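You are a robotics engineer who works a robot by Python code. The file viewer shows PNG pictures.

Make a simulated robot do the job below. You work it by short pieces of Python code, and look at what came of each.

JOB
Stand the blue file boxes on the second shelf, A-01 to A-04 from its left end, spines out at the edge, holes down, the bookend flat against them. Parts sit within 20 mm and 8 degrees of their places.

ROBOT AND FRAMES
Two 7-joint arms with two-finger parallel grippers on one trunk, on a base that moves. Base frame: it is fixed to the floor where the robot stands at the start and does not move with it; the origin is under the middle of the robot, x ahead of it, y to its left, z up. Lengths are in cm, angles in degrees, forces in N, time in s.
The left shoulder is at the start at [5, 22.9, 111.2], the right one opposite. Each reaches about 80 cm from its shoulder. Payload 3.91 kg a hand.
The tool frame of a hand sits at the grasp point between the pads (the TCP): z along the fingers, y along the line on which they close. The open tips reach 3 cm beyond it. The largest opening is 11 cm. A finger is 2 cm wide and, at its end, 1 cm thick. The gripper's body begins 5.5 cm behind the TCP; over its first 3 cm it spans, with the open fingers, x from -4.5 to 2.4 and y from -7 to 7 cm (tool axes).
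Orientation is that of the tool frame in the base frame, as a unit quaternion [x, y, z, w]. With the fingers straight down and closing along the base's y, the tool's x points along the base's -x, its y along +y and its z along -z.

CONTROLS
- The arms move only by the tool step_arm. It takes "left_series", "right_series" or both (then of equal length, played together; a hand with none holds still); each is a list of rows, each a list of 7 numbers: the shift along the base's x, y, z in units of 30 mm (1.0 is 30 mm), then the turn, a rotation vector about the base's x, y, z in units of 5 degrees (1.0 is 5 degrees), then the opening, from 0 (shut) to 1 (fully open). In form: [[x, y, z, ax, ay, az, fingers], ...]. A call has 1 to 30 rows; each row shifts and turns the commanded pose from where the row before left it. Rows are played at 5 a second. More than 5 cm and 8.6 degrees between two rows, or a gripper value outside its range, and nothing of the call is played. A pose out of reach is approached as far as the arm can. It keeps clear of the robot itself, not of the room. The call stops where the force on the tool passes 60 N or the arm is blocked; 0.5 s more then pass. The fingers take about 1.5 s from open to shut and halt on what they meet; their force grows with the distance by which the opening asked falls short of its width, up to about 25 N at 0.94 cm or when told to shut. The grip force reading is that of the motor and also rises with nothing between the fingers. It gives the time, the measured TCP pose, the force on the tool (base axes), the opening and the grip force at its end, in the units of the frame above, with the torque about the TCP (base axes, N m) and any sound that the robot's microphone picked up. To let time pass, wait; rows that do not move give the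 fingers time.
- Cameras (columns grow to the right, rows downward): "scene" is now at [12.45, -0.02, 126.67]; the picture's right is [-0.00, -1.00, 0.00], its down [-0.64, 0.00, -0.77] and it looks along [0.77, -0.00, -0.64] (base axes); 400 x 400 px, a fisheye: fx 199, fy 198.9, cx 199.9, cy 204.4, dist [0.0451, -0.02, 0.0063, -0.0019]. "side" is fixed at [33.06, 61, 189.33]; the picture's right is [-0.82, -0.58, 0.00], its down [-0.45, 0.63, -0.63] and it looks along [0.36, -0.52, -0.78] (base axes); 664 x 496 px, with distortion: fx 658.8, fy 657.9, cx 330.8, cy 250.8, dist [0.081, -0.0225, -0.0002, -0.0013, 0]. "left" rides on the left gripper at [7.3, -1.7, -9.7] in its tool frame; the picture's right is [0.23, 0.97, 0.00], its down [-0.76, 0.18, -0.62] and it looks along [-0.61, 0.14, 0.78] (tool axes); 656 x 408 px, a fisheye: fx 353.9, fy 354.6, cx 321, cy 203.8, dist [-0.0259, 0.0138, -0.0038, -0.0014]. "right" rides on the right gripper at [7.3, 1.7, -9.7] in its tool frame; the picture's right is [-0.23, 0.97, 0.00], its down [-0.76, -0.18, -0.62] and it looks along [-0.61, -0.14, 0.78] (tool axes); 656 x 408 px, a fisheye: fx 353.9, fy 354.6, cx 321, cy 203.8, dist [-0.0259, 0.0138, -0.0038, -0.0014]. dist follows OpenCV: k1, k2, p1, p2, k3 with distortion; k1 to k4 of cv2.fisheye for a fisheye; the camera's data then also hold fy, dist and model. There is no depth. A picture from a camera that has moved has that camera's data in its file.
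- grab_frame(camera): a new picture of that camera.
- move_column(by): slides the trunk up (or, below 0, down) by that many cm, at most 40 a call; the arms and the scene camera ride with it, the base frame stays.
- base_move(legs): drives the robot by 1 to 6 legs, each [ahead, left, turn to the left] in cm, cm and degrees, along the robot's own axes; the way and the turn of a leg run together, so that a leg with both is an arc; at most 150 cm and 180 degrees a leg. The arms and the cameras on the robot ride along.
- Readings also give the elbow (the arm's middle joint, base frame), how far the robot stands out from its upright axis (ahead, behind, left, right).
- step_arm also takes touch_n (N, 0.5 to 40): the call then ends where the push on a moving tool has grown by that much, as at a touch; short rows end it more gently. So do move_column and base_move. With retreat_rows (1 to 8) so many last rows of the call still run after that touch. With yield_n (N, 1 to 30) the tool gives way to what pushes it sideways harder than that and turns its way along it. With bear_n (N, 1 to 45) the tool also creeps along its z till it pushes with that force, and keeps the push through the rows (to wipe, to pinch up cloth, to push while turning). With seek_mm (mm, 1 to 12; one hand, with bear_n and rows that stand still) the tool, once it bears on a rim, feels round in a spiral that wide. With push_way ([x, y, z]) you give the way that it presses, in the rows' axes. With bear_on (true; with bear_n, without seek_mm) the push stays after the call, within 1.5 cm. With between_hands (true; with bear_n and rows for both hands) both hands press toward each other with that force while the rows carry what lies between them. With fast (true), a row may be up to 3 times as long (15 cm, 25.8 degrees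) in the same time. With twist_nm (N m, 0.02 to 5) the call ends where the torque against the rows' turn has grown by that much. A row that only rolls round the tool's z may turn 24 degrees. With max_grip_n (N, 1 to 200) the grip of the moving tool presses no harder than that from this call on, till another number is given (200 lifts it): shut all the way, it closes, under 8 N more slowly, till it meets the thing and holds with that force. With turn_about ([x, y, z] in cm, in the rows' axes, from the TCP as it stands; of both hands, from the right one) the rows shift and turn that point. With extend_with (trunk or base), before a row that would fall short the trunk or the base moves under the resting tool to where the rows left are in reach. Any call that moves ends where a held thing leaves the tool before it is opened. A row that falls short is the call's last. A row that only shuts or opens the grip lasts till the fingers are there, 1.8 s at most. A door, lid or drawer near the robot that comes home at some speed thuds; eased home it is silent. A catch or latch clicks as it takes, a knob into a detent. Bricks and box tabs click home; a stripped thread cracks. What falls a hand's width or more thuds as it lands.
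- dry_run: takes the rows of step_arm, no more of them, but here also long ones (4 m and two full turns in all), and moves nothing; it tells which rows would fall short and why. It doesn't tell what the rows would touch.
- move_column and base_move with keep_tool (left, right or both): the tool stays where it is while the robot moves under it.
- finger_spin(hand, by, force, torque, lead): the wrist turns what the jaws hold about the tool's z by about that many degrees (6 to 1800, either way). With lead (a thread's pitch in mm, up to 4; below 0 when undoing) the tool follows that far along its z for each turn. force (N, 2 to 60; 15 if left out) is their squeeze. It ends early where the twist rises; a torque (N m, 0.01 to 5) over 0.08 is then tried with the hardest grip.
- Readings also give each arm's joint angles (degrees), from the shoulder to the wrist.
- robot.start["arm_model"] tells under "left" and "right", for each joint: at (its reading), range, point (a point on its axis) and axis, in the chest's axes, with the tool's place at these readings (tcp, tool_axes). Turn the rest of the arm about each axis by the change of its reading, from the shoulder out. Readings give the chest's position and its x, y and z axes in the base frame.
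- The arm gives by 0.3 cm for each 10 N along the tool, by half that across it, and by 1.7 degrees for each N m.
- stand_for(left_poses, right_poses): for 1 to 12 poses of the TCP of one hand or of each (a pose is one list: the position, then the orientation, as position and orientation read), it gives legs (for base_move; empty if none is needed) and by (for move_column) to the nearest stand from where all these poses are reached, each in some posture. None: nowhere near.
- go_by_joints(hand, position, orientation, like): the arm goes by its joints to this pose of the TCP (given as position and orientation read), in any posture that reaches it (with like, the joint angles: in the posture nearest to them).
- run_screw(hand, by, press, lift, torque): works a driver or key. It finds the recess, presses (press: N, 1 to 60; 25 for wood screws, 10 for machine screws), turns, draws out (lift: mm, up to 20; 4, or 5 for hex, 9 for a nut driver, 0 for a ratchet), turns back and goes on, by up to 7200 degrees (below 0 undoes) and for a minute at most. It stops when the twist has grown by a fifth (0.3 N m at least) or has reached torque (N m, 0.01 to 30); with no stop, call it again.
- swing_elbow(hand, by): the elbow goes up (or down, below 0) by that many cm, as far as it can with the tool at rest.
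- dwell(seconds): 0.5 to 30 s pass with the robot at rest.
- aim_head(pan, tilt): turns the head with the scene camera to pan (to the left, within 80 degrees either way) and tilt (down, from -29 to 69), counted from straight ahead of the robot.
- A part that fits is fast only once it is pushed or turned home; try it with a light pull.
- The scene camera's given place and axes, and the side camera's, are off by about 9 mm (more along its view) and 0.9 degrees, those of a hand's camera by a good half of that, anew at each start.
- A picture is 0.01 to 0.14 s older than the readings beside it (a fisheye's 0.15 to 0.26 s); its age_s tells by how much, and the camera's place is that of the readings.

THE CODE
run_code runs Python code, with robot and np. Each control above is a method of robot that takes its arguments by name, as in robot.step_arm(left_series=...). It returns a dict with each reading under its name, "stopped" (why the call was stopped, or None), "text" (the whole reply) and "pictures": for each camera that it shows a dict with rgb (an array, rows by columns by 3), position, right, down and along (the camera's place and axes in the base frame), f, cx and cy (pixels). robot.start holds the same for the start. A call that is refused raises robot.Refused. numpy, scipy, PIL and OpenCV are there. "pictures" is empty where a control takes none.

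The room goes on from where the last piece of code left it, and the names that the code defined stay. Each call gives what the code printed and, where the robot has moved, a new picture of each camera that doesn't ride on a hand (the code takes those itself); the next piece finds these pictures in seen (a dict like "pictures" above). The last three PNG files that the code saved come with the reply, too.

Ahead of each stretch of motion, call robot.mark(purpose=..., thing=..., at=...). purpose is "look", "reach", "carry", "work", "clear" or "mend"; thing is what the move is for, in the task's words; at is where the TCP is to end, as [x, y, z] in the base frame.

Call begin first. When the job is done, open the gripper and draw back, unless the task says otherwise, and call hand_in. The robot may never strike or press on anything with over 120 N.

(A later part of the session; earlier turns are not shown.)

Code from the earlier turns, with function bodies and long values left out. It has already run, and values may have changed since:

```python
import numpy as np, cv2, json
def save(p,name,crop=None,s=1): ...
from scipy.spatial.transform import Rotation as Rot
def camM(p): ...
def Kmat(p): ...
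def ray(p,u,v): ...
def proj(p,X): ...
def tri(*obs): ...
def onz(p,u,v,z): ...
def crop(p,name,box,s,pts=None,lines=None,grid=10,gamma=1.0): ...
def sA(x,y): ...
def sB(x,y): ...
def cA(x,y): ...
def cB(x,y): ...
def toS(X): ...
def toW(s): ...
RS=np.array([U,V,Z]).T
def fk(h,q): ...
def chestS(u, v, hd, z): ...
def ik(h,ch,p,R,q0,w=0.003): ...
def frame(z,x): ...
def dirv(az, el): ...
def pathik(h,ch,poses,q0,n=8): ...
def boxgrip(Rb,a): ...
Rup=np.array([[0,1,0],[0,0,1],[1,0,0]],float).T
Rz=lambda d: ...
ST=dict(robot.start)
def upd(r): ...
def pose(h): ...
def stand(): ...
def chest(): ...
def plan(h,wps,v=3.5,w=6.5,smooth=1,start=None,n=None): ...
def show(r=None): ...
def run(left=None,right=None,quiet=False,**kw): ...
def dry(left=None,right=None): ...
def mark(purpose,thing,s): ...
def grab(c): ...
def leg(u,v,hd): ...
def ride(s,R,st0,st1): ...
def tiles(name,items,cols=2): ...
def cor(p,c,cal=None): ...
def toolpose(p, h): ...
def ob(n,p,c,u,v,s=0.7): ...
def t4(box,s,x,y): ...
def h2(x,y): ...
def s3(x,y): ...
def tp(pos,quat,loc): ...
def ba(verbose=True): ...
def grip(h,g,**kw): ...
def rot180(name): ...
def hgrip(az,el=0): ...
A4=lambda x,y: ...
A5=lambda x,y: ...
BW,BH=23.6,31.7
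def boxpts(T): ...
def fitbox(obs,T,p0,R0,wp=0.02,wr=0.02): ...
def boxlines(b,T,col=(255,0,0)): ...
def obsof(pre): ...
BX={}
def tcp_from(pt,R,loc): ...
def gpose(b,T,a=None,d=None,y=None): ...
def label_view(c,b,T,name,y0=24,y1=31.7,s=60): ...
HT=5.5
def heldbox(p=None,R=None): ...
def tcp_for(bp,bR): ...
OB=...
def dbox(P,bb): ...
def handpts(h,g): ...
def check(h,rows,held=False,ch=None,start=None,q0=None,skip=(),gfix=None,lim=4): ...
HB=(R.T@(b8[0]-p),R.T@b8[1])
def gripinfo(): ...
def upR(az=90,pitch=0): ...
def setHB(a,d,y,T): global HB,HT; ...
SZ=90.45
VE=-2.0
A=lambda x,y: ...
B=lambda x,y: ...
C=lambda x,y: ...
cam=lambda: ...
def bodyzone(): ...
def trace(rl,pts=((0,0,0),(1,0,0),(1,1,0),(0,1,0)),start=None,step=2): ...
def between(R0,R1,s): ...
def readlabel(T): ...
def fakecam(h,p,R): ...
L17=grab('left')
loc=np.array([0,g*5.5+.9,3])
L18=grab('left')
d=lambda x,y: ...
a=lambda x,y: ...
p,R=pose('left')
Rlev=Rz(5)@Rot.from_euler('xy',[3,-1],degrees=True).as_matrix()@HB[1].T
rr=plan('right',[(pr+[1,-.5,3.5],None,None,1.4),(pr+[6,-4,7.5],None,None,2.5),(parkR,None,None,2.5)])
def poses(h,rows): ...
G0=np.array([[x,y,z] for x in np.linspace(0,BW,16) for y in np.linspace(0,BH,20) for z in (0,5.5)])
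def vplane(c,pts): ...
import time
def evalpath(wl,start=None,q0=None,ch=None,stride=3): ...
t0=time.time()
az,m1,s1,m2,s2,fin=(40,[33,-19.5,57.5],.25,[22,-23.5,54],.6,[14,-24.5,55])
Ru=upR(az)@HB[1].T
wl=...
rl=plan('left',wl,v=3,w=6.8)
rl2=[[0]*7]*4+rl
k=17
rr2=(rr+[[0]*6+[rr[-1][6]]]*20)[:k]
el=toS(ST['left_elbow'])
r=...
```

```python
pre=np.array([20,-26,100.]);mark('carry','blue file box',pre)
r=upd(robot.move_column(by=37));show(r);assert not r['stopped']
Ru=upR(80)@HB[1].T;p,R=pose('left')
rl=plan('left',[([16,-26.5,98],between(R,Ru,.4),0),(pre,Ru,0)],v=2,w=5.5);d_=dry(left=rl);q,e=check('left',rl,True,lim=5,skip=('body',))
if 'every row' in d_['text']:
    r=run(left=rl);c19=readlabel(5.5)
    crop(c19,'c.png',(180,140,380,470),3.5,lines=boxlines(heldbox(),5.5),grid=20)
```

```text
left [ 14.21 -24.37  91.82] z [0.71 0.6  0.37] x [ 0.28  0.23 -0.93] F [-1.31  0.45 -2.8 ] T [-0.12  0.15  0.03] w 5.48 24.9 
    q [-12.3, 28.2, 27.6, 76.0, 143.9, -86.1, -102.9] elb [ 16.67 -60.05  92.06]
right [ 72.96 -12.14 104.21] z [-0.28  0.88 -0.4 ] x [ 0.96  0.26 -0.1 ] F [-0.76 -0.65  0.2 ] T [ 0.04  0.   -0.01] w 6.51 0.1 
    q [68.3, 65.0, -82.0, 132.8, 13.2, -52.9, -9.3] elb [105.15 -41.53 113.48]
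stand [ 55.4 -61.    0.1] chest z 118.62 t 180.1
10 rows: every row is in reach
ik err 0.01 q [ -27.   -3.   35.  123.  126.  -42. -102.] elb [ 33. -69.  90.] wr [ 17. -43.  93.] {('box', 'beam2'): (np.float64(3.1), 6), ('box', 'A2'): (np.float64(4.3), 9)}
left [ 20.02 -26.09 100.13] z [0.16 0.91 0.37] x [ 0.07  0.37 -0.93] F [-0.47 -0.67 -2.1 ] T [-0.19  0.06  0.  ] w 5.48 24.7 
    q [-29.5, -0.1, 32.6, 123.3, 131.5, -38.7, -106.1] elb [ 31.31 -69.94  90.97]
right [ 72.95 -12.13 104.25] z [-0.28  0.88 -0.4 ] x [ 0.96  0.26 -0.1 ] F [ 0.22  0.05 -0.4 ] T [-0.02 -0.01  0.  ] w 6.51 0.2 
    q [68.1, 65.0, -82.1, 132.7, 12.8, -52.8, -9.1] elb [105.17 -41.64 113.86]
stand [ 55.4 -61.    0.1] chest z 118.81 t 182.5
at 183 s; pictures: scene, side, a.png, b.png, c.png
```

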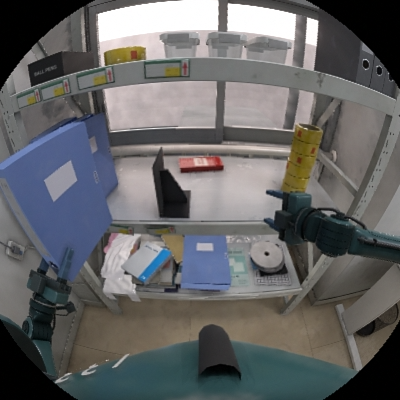

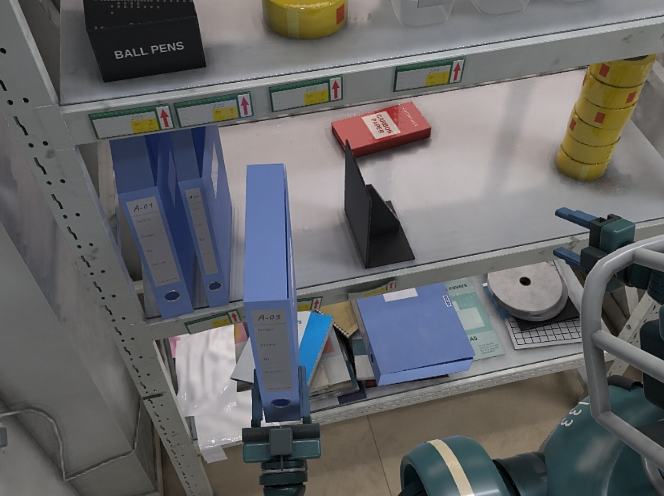

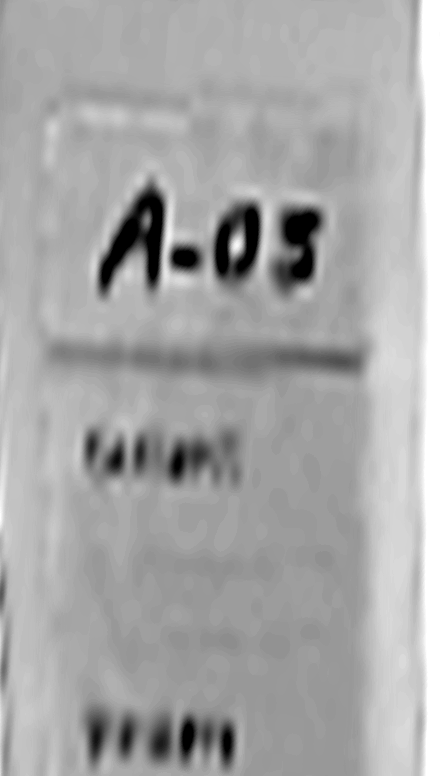

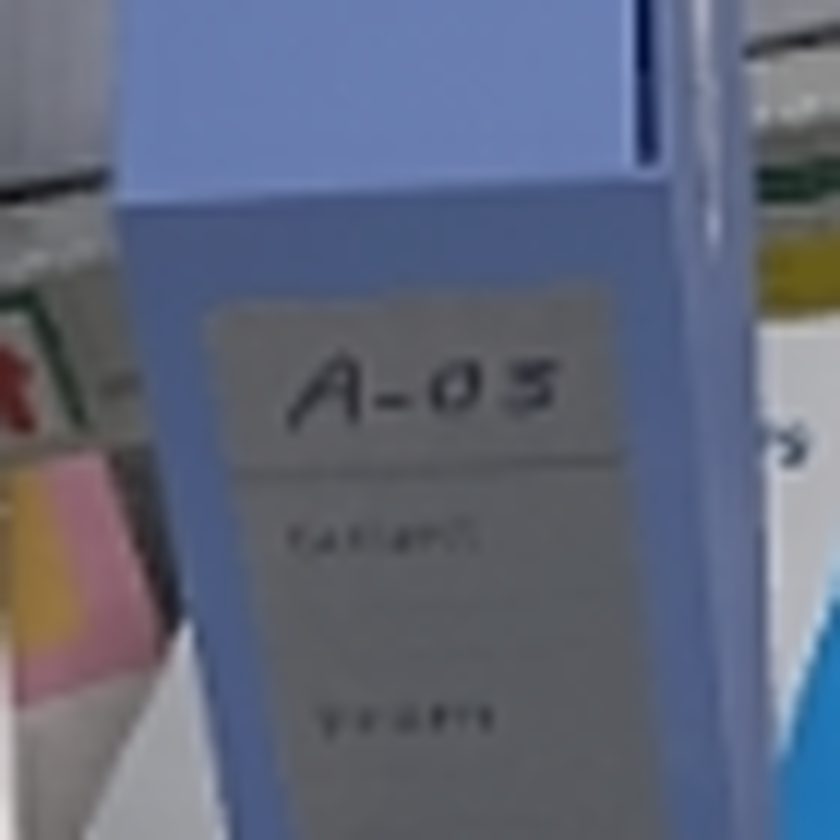

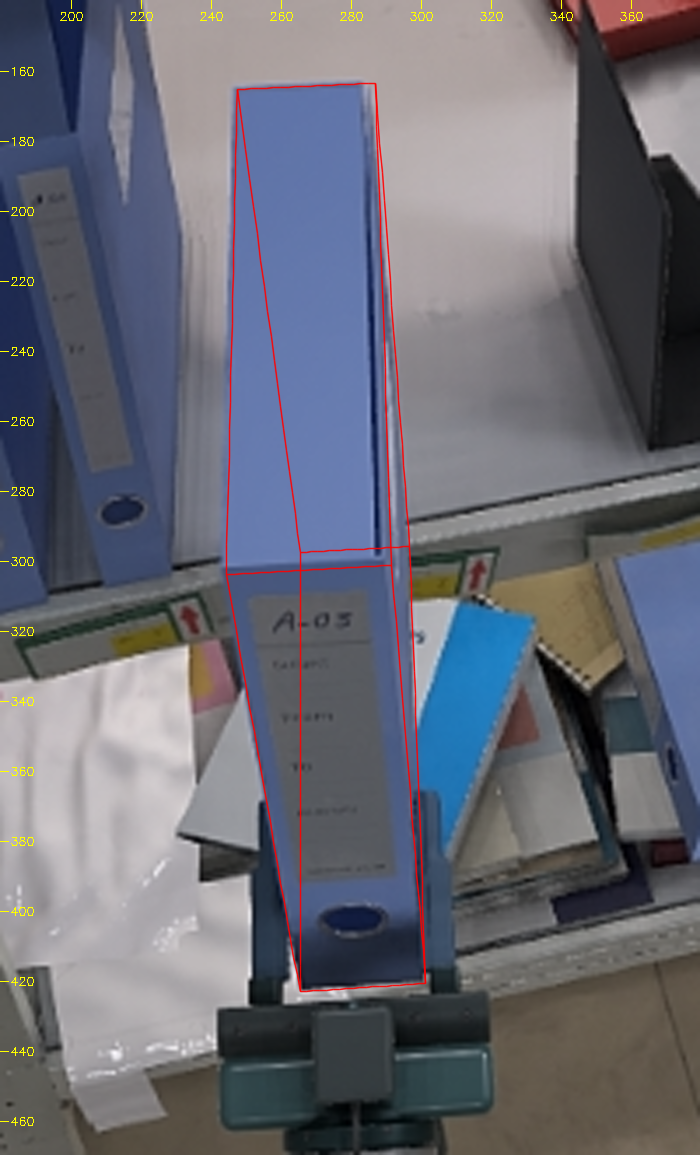

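```python
OB['A2']=([11,-2,90],[14.8,22,122.3]);OB['A2lid']=([11,10,90],[17.3,22,122.3])
pt,Rt=tcp_for([17.5,VE,SZ],Rup);print(pt)
wl=[(pt+[.8,-13,2.2],upR(86)@HB[1].T,0,1.9),(pt+[.3,-4,1.4],Rt,0,1.7),(pt+[0,-.1,.8],Rt,0,1.2)]
rl=plan('left',wl);d_=dry(left=rl);check('left',rl,True,skip=('body',),lim=3)
assert 'every row' in d_['text']
mark('carry','A-03',pt)
r=run(left=rl,quiet=True);assert not r['stopped']
r=run(left=plan('left',[(pt+[0,0,.1],Rt,0,.25),(pt-[0,0,.8],Rt,0,.2)],smooth=0),touch_n=3)
hb=heldbox();print(hb)
crop(cor(grab('side'),'side'),'a.png',(80,110,380,360),4,lines=boxlines(hb,5.5),grid=20)
```

```text
[20.25  0.35 96.75]
18 rows: every row is in reach
ik err 0.00 q [  18.   -2.   24.   79.  120.  -29. -123.] elb [ 32. -45.  90.] wr [ 20. -17.  90.] {('hand', 'beam2'): (np.float64(0.9), 17), ('hand', 'A2'): (np.float64(0.8), 17), ('box', 'beam2'): (np.float64(0.8), 17), ('box', 'A2'): (np.float64(2.7), 17), ('box', 'A2lid'): (np.float64(0.2), 17)}
STOPPED stopped in row 6 (left hand): the force on the tool changed by as much as was asked; the commanded pose now lies on the row's line, as far along as the tool got
left [20.32  0.45 96.89] z [-0.    0.92  0.38] x [-0.    0.38 -0.92] F [-0.26 -0.62  0.  ] T [0.06 0.14 0.02] w 5.48 24.5 
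    q [18.5, -2.8, 26.2, 77.3, 120.8, -31.1, -125.8] elb [ 32.58 -44.68  90.05]
right [ 72.97 -12.14 104.25] z [-0.28  0.88 -0.4 ] x [ 0.96  0.26 -0.1 ] F [-0.31 -0.4  -0.3 ] T [ 0.03 -0.02  0.02] w 6.51 0.1 
    q [68.1, 65.0, -82.1, 132.7, 12.8, -52.8, -9.1] elb [105.17 -41.64 113.86]
stand [ 55.4 -61.    0.1] chest z 118.8 t 188.2
(array([17.58, -1.86, 90.58]), array([[-0.01,  0.  ,  1.  ],
       [ 1.  , -0.01,  0.01],
       [ 0.01,  1.  , -0.  ]]))
at 188 s; pictures: scene, side, a.png
```

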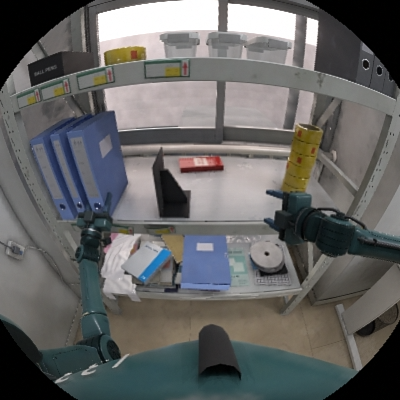

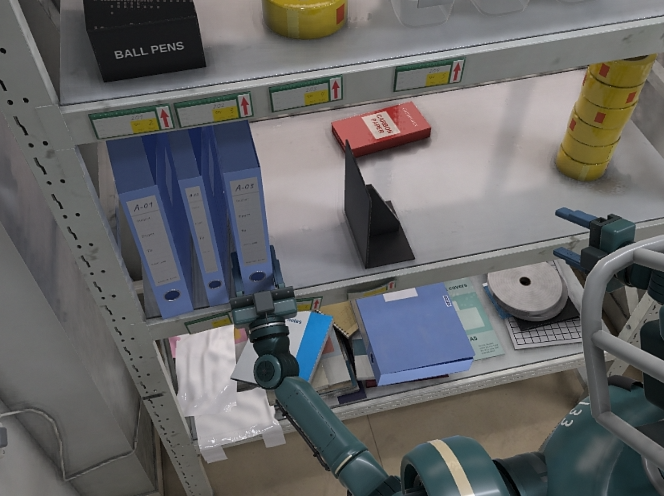

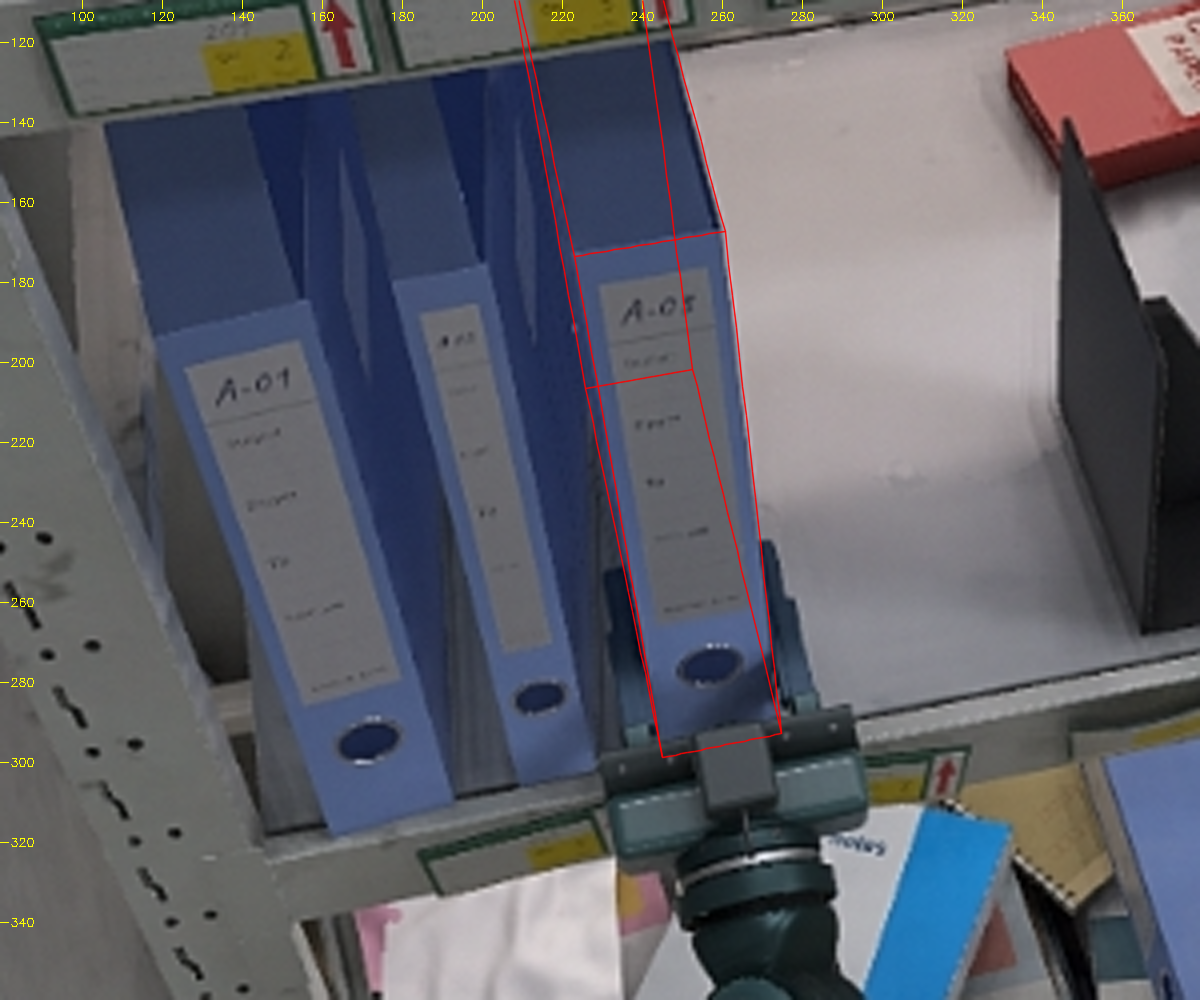

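```python
p,R=pose('left');g=6.8/11
mark('clear','A-03',p+[0.2,-8,0])
r=run(left=[[float(x) for x in np.r_[RS@np.array([.2,0,0])/3,0,0,0,g]],[0]*6+[g],[0]*6+[g]],quiet=True)
p,R=pose('left')
r=run(left=plan('left',[(p+[0,-3,0],None,g,.8),(p+[0,-8,0],None,g,1.5)]),quiet=True)
OB['A3']=([17.5,-2,90],[26.5,22,122.3])
rw_=(BX['Rlow'][0]+[0,-.45,-.1],BX['Rlow'][1]);dz=ST['chest position'][2]-81
bd=(rw_[0]+np.array([0,-8.8,0]),rw_[1])
pg,Rg=gpose(bd,5.5,22,2.3,6.0);preg=pg-9*Rg[:,2]+[0,-2.5,0];print(pg,preg)
Rd2=rw_[1]@hgrip(106,-25);tipd=rw_[0]+rw_[1]@np.array([11.8,14.3,5.6]);pd2=tipd-Rd2@loc;print(tipd,pd2)
p,R=pose('left')
wl=[(p+[3,-4,-1],between(R,Rg,.15),.7,2),(preg+[0,0,dz],Rg,.9)]
rl=plan('left',wl,v=3,w=7.5);check('left',rl,skip=('body',));d_=dry(left=rl)
assert 'every row' in d_['text']
mark('reach','blue file box',preg)
r=run(left=rl,quiet=True);assert not r['stopped']
r=upd(robot.move_column(by=-dz));show(r)
L20=grab('left');S20=grab('scene');D20=grab('side');R20=grab('right');LN=boxlines(rw_,5.5)
crop(cor(L20,'left'),'a.png',(0,0,656,408),2,lines=LN,grid=50,gamma=.7);crop(cor(D20,'side'),'b.png',(330,260,530,440),5,lines=LN,grid=20);crop(cor(S20,'scene'),'c.png',(140,160,280,275),8,lines=LN)
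```

```text
[47.64 -4.64 47.77] [ 39.36 -10.56  48.61]
[57.31 12.55 49.58] [58.06 11.72 54.62]
ik err 0.02 q [ 26.  42. -46.  77. 148. -45. -19.] elb [ 12. -45.  98.] wr [ 22. -18.  88.] {('hand', 'beam2'): (np.float64(3.2), 10), ('hand', 'A2'): (np.float64(3.3), 0), ('hand', 'A3'): (np.float64(2.8), 0)}
18 rows: every row is in reach
left [ 39.29 -10.49  48.98] z [ 0.92  0.38 -0.09] x [ 0.38 -0.92 -0.02] F [-1.35  0.03  0.  ] T [-0.01  0.01  0.01] w 9.78 0.0 
    q [22.1, 39.5, -38.8, 77.5, 140.7, -47.4, -14.3] elb [ 13.31 -45.69  58.63]
right [ 72.96 -12.08  66.58] z [-0.27  0.88 -0.4 ] x [ 0.96  0.26 -0.1 ] F [-0.22 -0.05  0.4 ] T [-0.03  0.01  0.  ] w 6.51 0.0 
    q [67.9, 65.0, -81.7, 132.7, 13.0, -52.8, -9.4] elb [104.98 -42.05  75.66]
stand [ 55.4 -61.    0.1] chest z 81.11 t 200.4
at 200 s; pictures: scene, side, a.png, b.png, c.png
```

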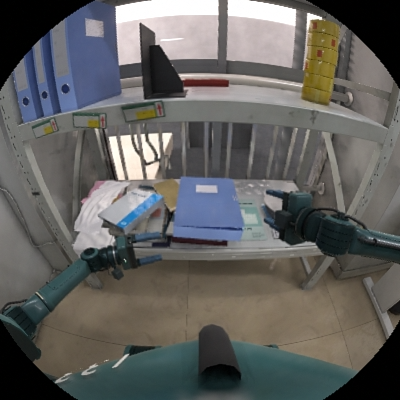

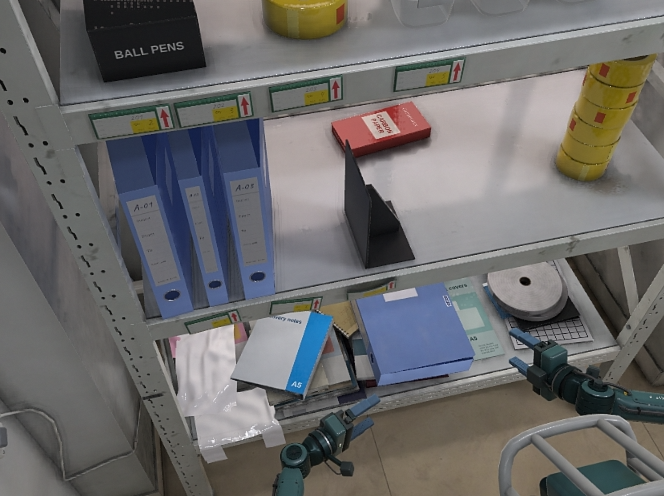

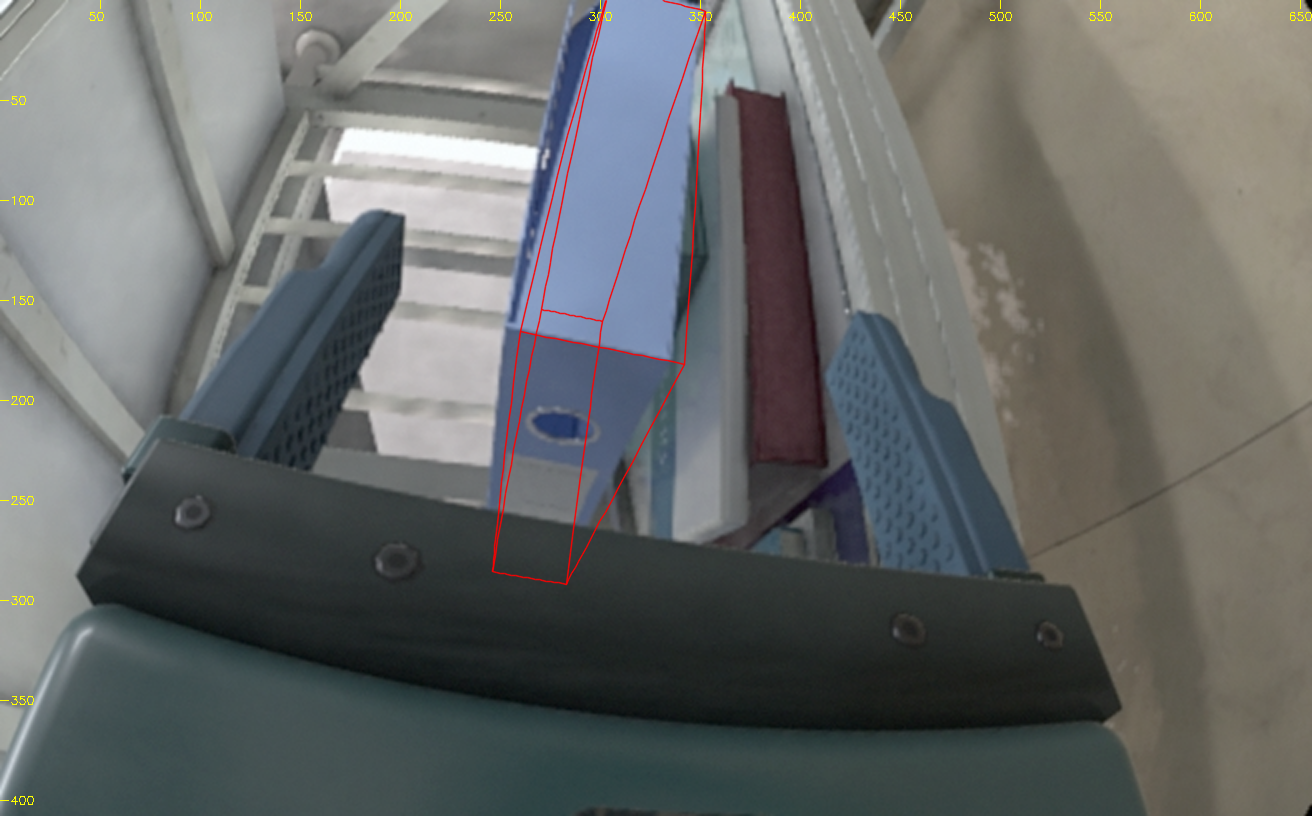

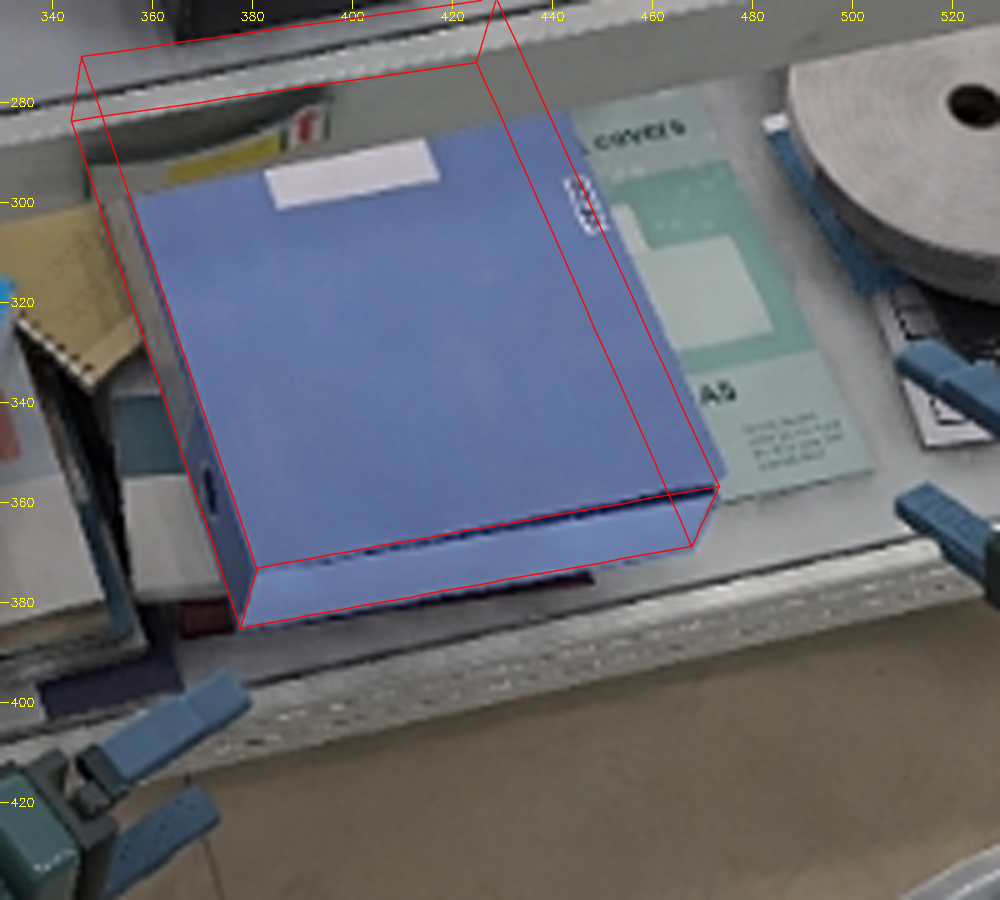

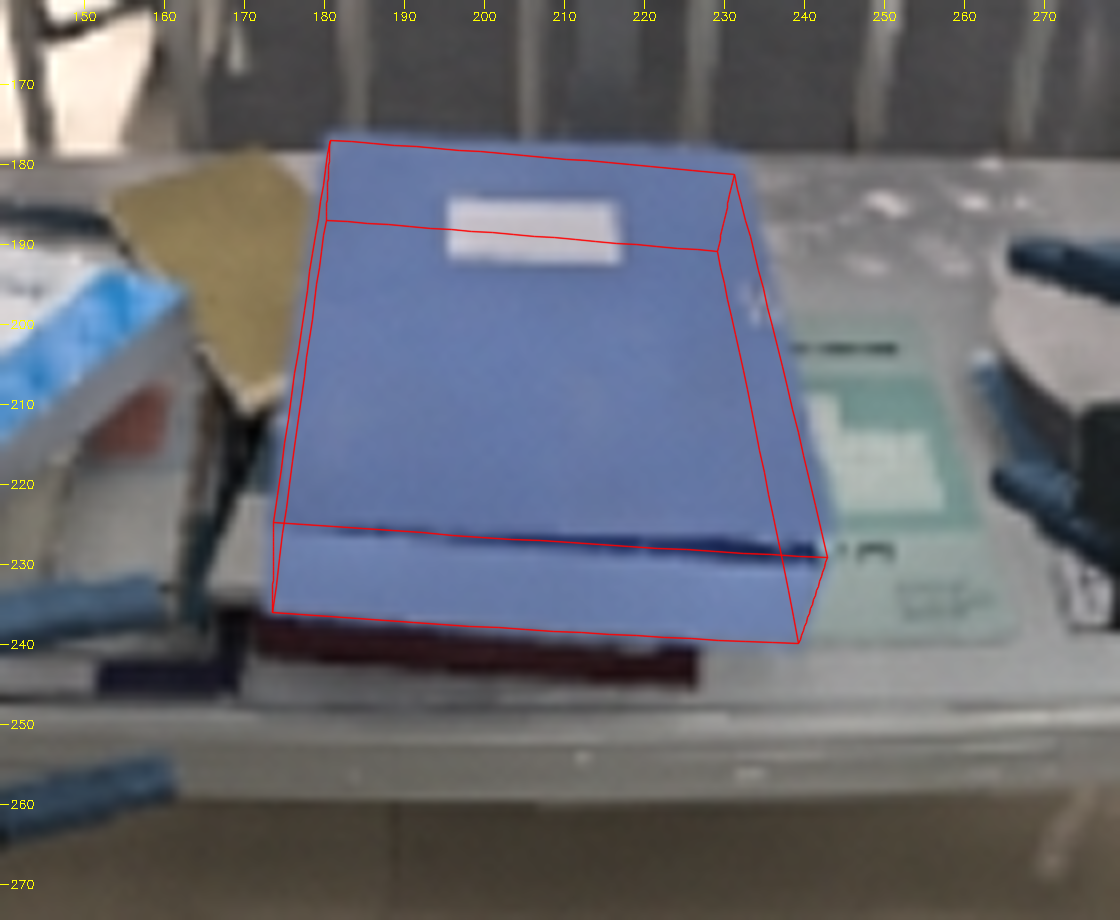

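```python
cL=cor(L20,'left');cD=cor(D20,'side');cS=cor(S20,'scene');c17=cor(L17,'left');c18=cor(L18,'left')
b20=fitbox([('FL top',cL,*h2(507,325)),('FL bot',cL,*h2(671,357)),('hole',cL,*h2(563,425)),('FL bot',cD,*d(241,628)),('FL top',cD,*d(257,569)),('FR bot',cD,*d(692,549)),('BL top',cS,*a(329,132)),('FL bot',cS,*a(271,612)),('FR bot',cS,*a(800,648))],5.5,*rw_)
crop(cL,'a.png',(300,30,440,290),5,gamma=.6);crop(c17,'b.png',(340,30,480,290),5,gamma=.6)
```

```text
box [45.1  -2.19 45.83] X [ 0.99  0.   -0.1 ] Y [-0.    1.   -0.01] res [-0.7 -0.5  0.6  0.6  0.3  0.1  0.2 -0.   0.4 -0.1  0.5 -0.   0.2 -0.  -0.1 -0.4 -0.1 -0.5]
at 200 s; pictures: a.png, b.png
```

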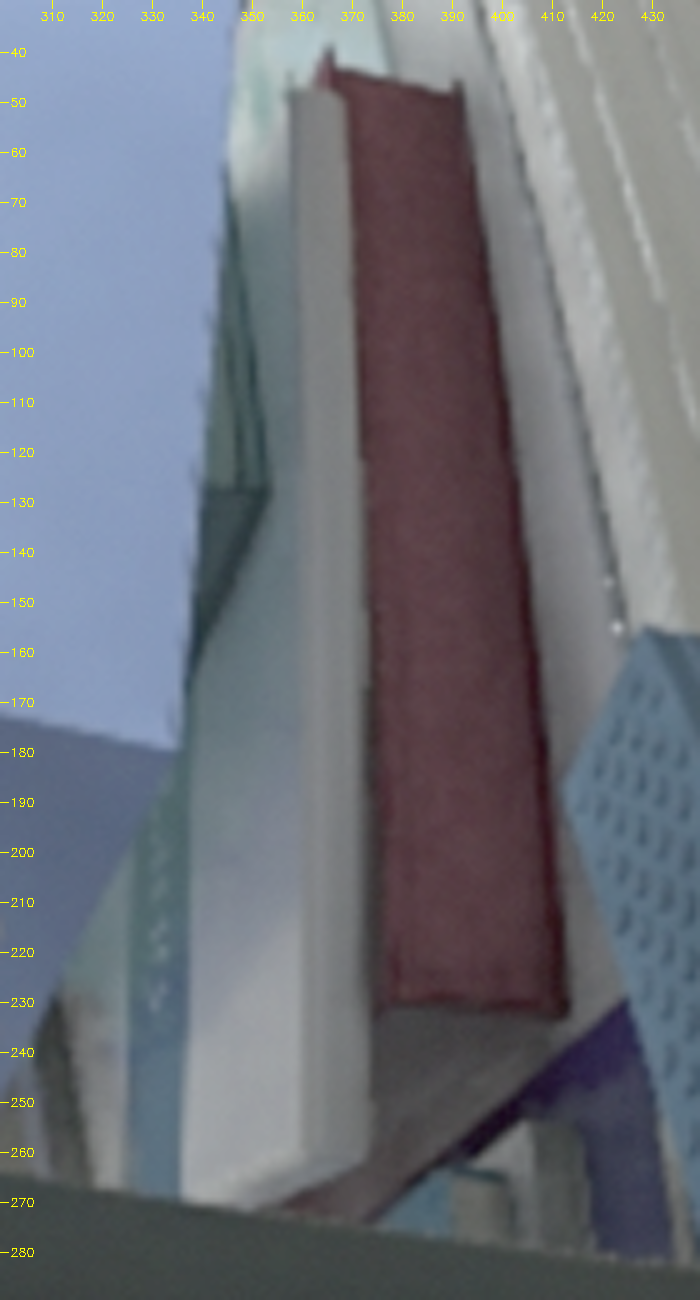

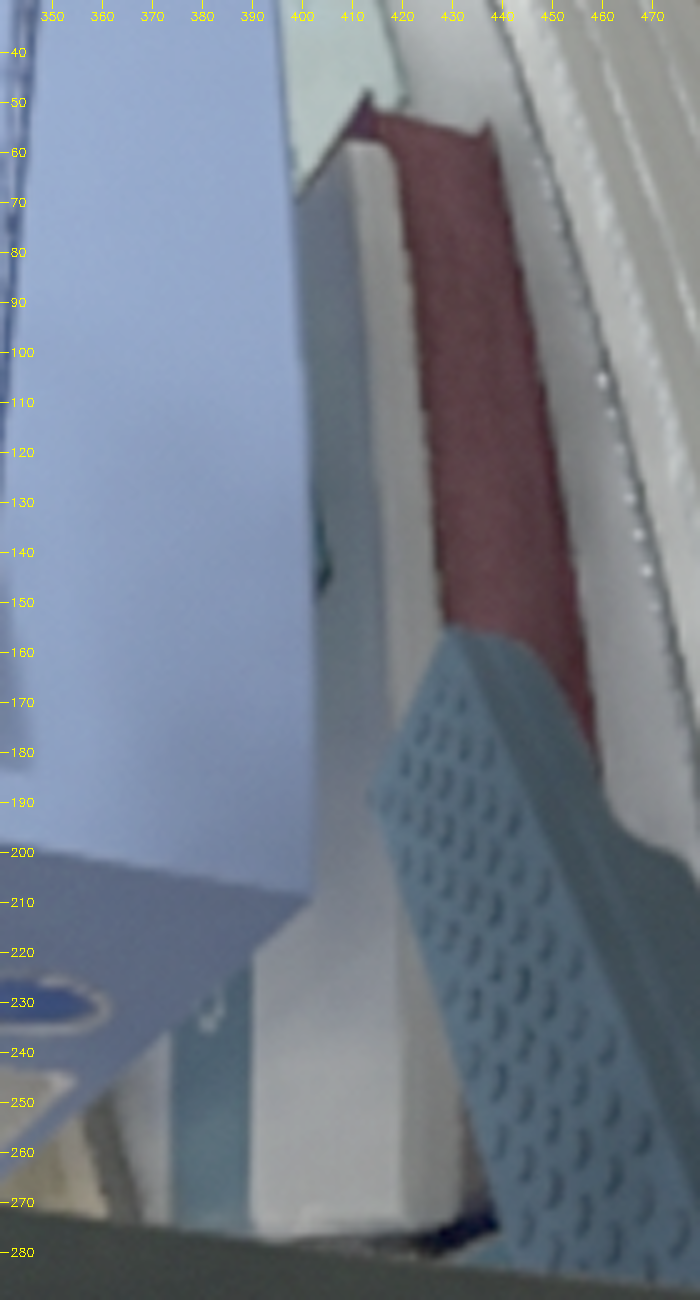

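```python
A=lambda x,y:t4((300,30),5,x,y);B=lambda x,y:t4((340,30),5,x,y)
print('gray FL top',tri((cL,*A(303,1168)),(c17,*B(402,1222)),(cD,*d(130,583))))
print('gray FR top',tri((cL,*A(291,88)),(c17,*B(349,142))))
print('band L',tri((cL,*A(181,1203)),(c17,*B(250,1234)),(cD,*d(120,475))))
print('green corner',tri((cL,*A(270,490)),(c17,*B(331,575))))
print('green left edge',onz(cL,*A(188,670),42.6),onz(cL,*A(270,490),42.6),onz(cL,*A(228,190),42.6))
print('left pile',tri((cS,*a(178,590)),(cD,*d(92,600))),tri((cS,*a(185,290)),(cD,*d(18,288))))
for a_,X,Y in [(24,2.2,4.8),(26,2.0,4.6),(22,2.3,4.5)]:
    pg,Rg=gpose(b20,5.5,a_,X,Y);g=7.3/11;w=g*5.5
    print(a_,pg,[ (pg+Rg@np.array(k)).round(1) for k in [(-1,w+1,3),(1,w+1,3),(-1,w+1.8,0),(-1,w+2.3,-4.3),(-2.4,5.8,-5.5),(-2.4,5.8,-11),(2.4,5.8,-5.5),(-4.5,1.7,-8.5)]])
```

```text
gray FL top (array([41.29,  3.18, 42.36]), array([0.09, 0.22, 0.2 ]))
gray FR top (array([62.2, -0.7, 42.5]), array([0.16, 0.16]))
band L (array([42.33,  9.06, 42.63]), array([0.12, 0.12, 0.18]))
green corner (array([53.58,  2.28, 42.73]), array([0.06, 0.06]))
green left edge [53.46  8.04 42.6 ] [53.84  2.49 42.6 ] [63.57  3.62 42.6 ]
left pile (array([39.38,  3.86, 40.4 ]), array([0.08, 0.08])) (array([38.84, 17.35, 48.82]), array([0.04, 0.04]))
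24 [47.55  2.64 48.31] [array([49.4,  4.7, 43.4]), array([50.2,  2.9, 43.4]), array([46.6,  3.5, 42.9]), array([42.6,  1.8, 42.8]), array([41. ,  2.5, 43.2]), array([36. ,  0.3, 43.7]), array([43. , -1.8, 43. ]), array([37.8,  3.3, 47.6])]
26 [47.36  2.44 48.33] [array([49.1,  4.6, 43.5]), array([50. ,  2.8, 43.4]), array([46.4,  3.3, 43. ]), array([42.5,  1.4, 42.9]), array([40.8,  2.1, 43.2]), array([35.9, -0.3, 43.7]), array([42.9, -2.2, 43. ]), array([37.6,  2.7, 47.6])]
22 [47.65  2.34 48.3 ] [array([49.6,  4.4, 43.4]), array([50.3,  2.5, 43.4]), array([46.7,  3.2, 42.9]), array([42.7,  1.6, 42.8]), array([41.1,  2.5, 43.1]), array([36. ,  0.4, 43.7]), array([42.9, -2. , 43. ]), array([38. ,  3.3, 47.6])]
at 200 s; pictures: none, as the robot has not moved
```

```python
OB['stackR']=([41.3,-.7,38],[65,31,42.5]);OB['pileL']=([20,2,38],[39.7,29,43])
pg,Rg=gpose(b20,5.5,24,2.2,4.8);pg=pg+b20[1][:,2]*.3;g=7.2/11
p1=pg+b20[1]@np.array([-1.8,-8.2,0])
rl=plan('left',[(p1,Rg,g)],v=1.5);d_=dry(left=rl)
mark('reach','blue file box',pg)
r=run(left=rl)
p,R=pose('left');w=ST['left_grip_width']/2
print([ (b20[1].T@(p+R@np.array(k)-b20[0])).round(2) for k in [(-1,w,3),(1,w,3),(-1,-w,3)]])
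L21=grab('left');crop(cor(L21,'left'),'a.png',(0,0,656,408),2,lines=boxlines(b20,5.5),grid=50,gamma=.7)
rl=plan('left',[(pg,Rg,g)],v=.8);d_=dry(left=rl);check('left',rl,skip=('body',))
```

```text
8 rows: every row is in reach
left [45.65 -5.64 48.79] z [ 0.91  0.4  -0.09] x [ 0.4  -0.91 -0.04] F [-0.07  0.08 -0.2 ] T [-0.03 -0.01 -0.03] w 7.14 0.1 
    q [30.4, 28.3, -42.5, 68.2, 134.9, -43.6, -12.7] elb [ 18.56 -40.95  57.7 ]
right [ 73.03 -12.1   66.55] z [-0.27  0.88 -0.4 ] x [ 0.96  0.26 -0.1 ] F [-1.01 -0.21  0.3 ] T [-0.04  0.02  0.  ] w 6.51 0.0 
    q [67.8, 65.0, -81.7, 132.7, 12.9, -52.7, -9.3] elb [104.98 -42.05  75.66]
stand [ 55.4 -61.    0.1] chest z 81.11 t 202.7
[array([ 2.58, -1.33, -0.59]), array([ 3.39, -3.16, -0.6 ]), array([ 2.59, -1.38,  6.55])]
13 rows: every row is in reach
ik err 0.01 q [ 45.  12. -37.  35. 130. -56. -19.] elb [ 27. -33.  61.] wr [30. -5. 50.] {('hand', 'pileL'): (np.float64(0.4), 9), ('hand', 'stackR'): (np.float64(0.6), 9)}
at 203 s; pictures: scene, side, a.png
```

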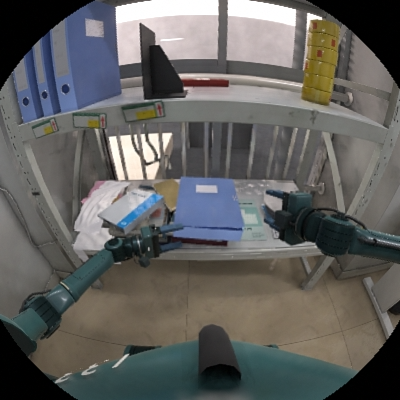

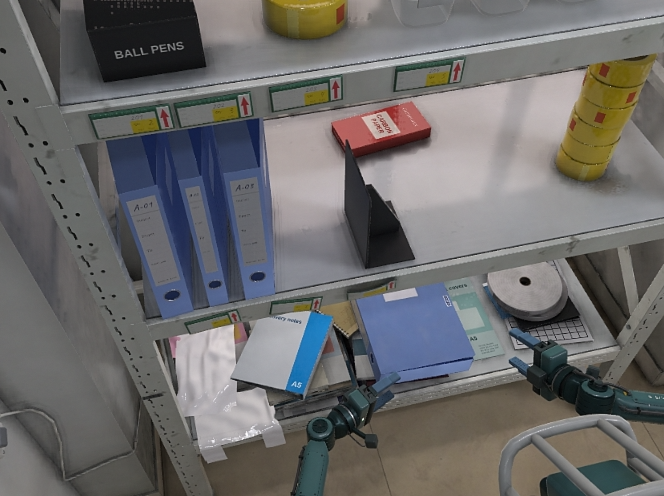

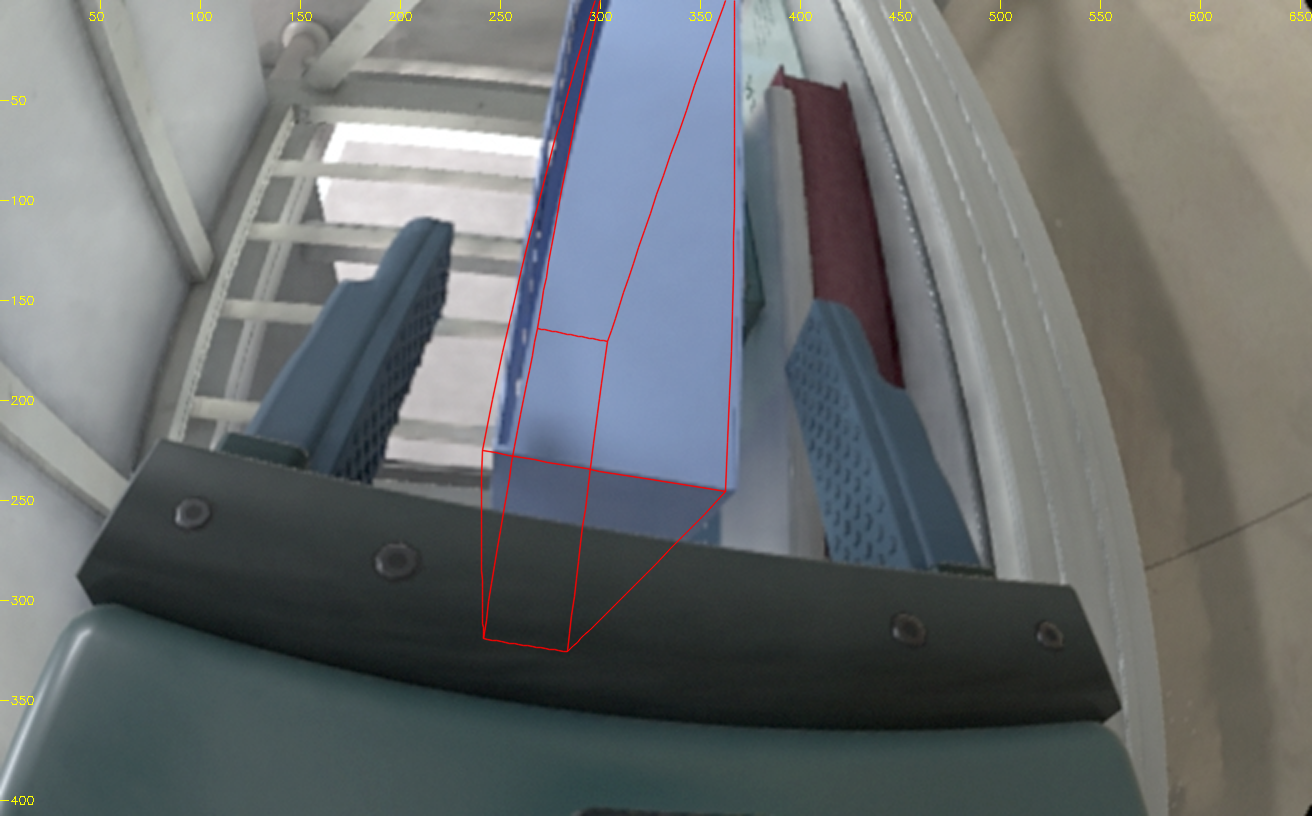

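```python
pg=pg-[0,0,.15];p,R=pose('left')
r=run(left=plan('left',[(p+[.2,.8,-.2],Rg,g,.5),(pg,Rg,g)],v=.7),touch_n=3.5)
if not r['stopped']: r=grip('left',0)
setHB(24,2.2,4.8,5.5);LN=boxlines(heldbox(),5.5)
crop(cor(grab('left'),'left'),'a.png',(0,0,656,408),2,lines=LN,grid=50,gamma=.7)
p,R=pose('left')
az,m1,s1,m2,s2,fin=(40,[33,-20.5,55],.25,[22,-24.5,52.5],.6,[14,-24.5,54])
Ru=upR(az)@HB[1].T;Rlev=Rz(2)@Rot.from_euler('xy',[3,0],degrees=True).as_matrix()@HB[1].T
wl=[(p+[0,-1,2.2],between(R,Rlev,.4),0,1.0),(p+[-1,-8,4.5],Rlev,0,2),([42,-14,55],Rlev,0,2.6),(m1,between(Rlev,Ru,s1),0),(m2,between(Rlev,Ru,s2),0),(fin,Ru,0)]
OB['notes']=([15,2,43],[39,23,49]);print(evalpath(wl));rl=plan('left',wl,v=3,w=6.8);d_=dry(left=rl);q,e=check('left',rl,True,lim=5,skip=('body',))
```

```text
left [47.71  2.76 48.33] z [ 0.91  0.41 -0.1 ] x [ 0.41 -0.91 -0.03] F [-0.23 -0.2   0.9 ] T [ 0.02 -0.02  0.  ] w 7.14 0.0 
    q [46.8, 12.5, -42.3, 32.9, 135.7, -55.2, -20.8] elb [ 26.68 -32.79  61.37]
right [ 73.03 -12.1   66.55] z [-0.28  0.87 -0.4 ] x [ 0.96  0.26 -0.1 ] F [ 0.26 -0.3   0.2 ] T [ 0.01 -0.02  0.03] w 6.51 0.1 
    q [67.8, 65.0, -81.7, 132.7, 12.9, -52.8, -9.3] elb [104.98 -42.05  75.66]
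stand [ 55.4 -61.    0.1] chest z 81.08 t 206.8
left [47.72  2.76 48.28] z [ 0.91  0.41 -0.1 ] x [ 0.41 -0.91 -0.03] F [0.03 0.42 0.5 ] T [ 0.03 -0.04 -0.03] w 5.51 24.6 
    q [46.8, 12.5, -42.3, 33.0, 135.6, -55.0, -20.6] elb [ 26.68 -32.79  61.37]
right [ 73.03 -12.1   66.55] z [-0.28  0.88 -0.4 ] x [ 0.96  0.26 -0.1 ] F [-0.71  0.05 -0.3 ] T [ 0.04  0.   -0.01] w 6.51 0.1 
    q [67.8, 65.0, -81.7, 132.7, 12.9, -52.8, -9.3] elb [104.98 -42.05  75.66]
stand [ 55.4 -61.    0.1] chest z 81.08 t 208.0
heard thud
({'cart': 6.2, 'beam': 4.9, 'rad': 9.3, 'up': 16.0, 'body': 11.7}, 27, [array([ 26., -33.,  61.]), array([ 24., -36.,  59.]), array([ 19., -41.,  57.]), array([ 15., -47.,  57.]), array([ 12., -54.,  58.]), array([ 12., -61.,  58.]), array([ 15., -64.,  56.]), array([ 17., -63.,  55.]), array([ 17., -61.,  54.]), array([ 18., -59.,  54.])])
27 rows: every row is in reach
ik err 0.01 q [  -9.   24.   32.   74.  139.  -91. -100.] elb [ 19. -59.  53.] wr [  1. -36.  46.] {('hand', 'pileL'): (np.float64(0.5), 0), ('hand', 'stackR'): (np.float64(0.6), 0), ('hand', 'notes'): (np.float64(-1.1), 0), ('fore', 'notes'): (np.float64(2.3), 0), ('box', 'beam2'): (np.float64(4.9), 24), ('box', 'stackR'): (np.float64(1.3), 0), ('box', 'notes'): (np.float64(3.8), 9)}
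at 208 s; pictures: scene, side, a.png
```

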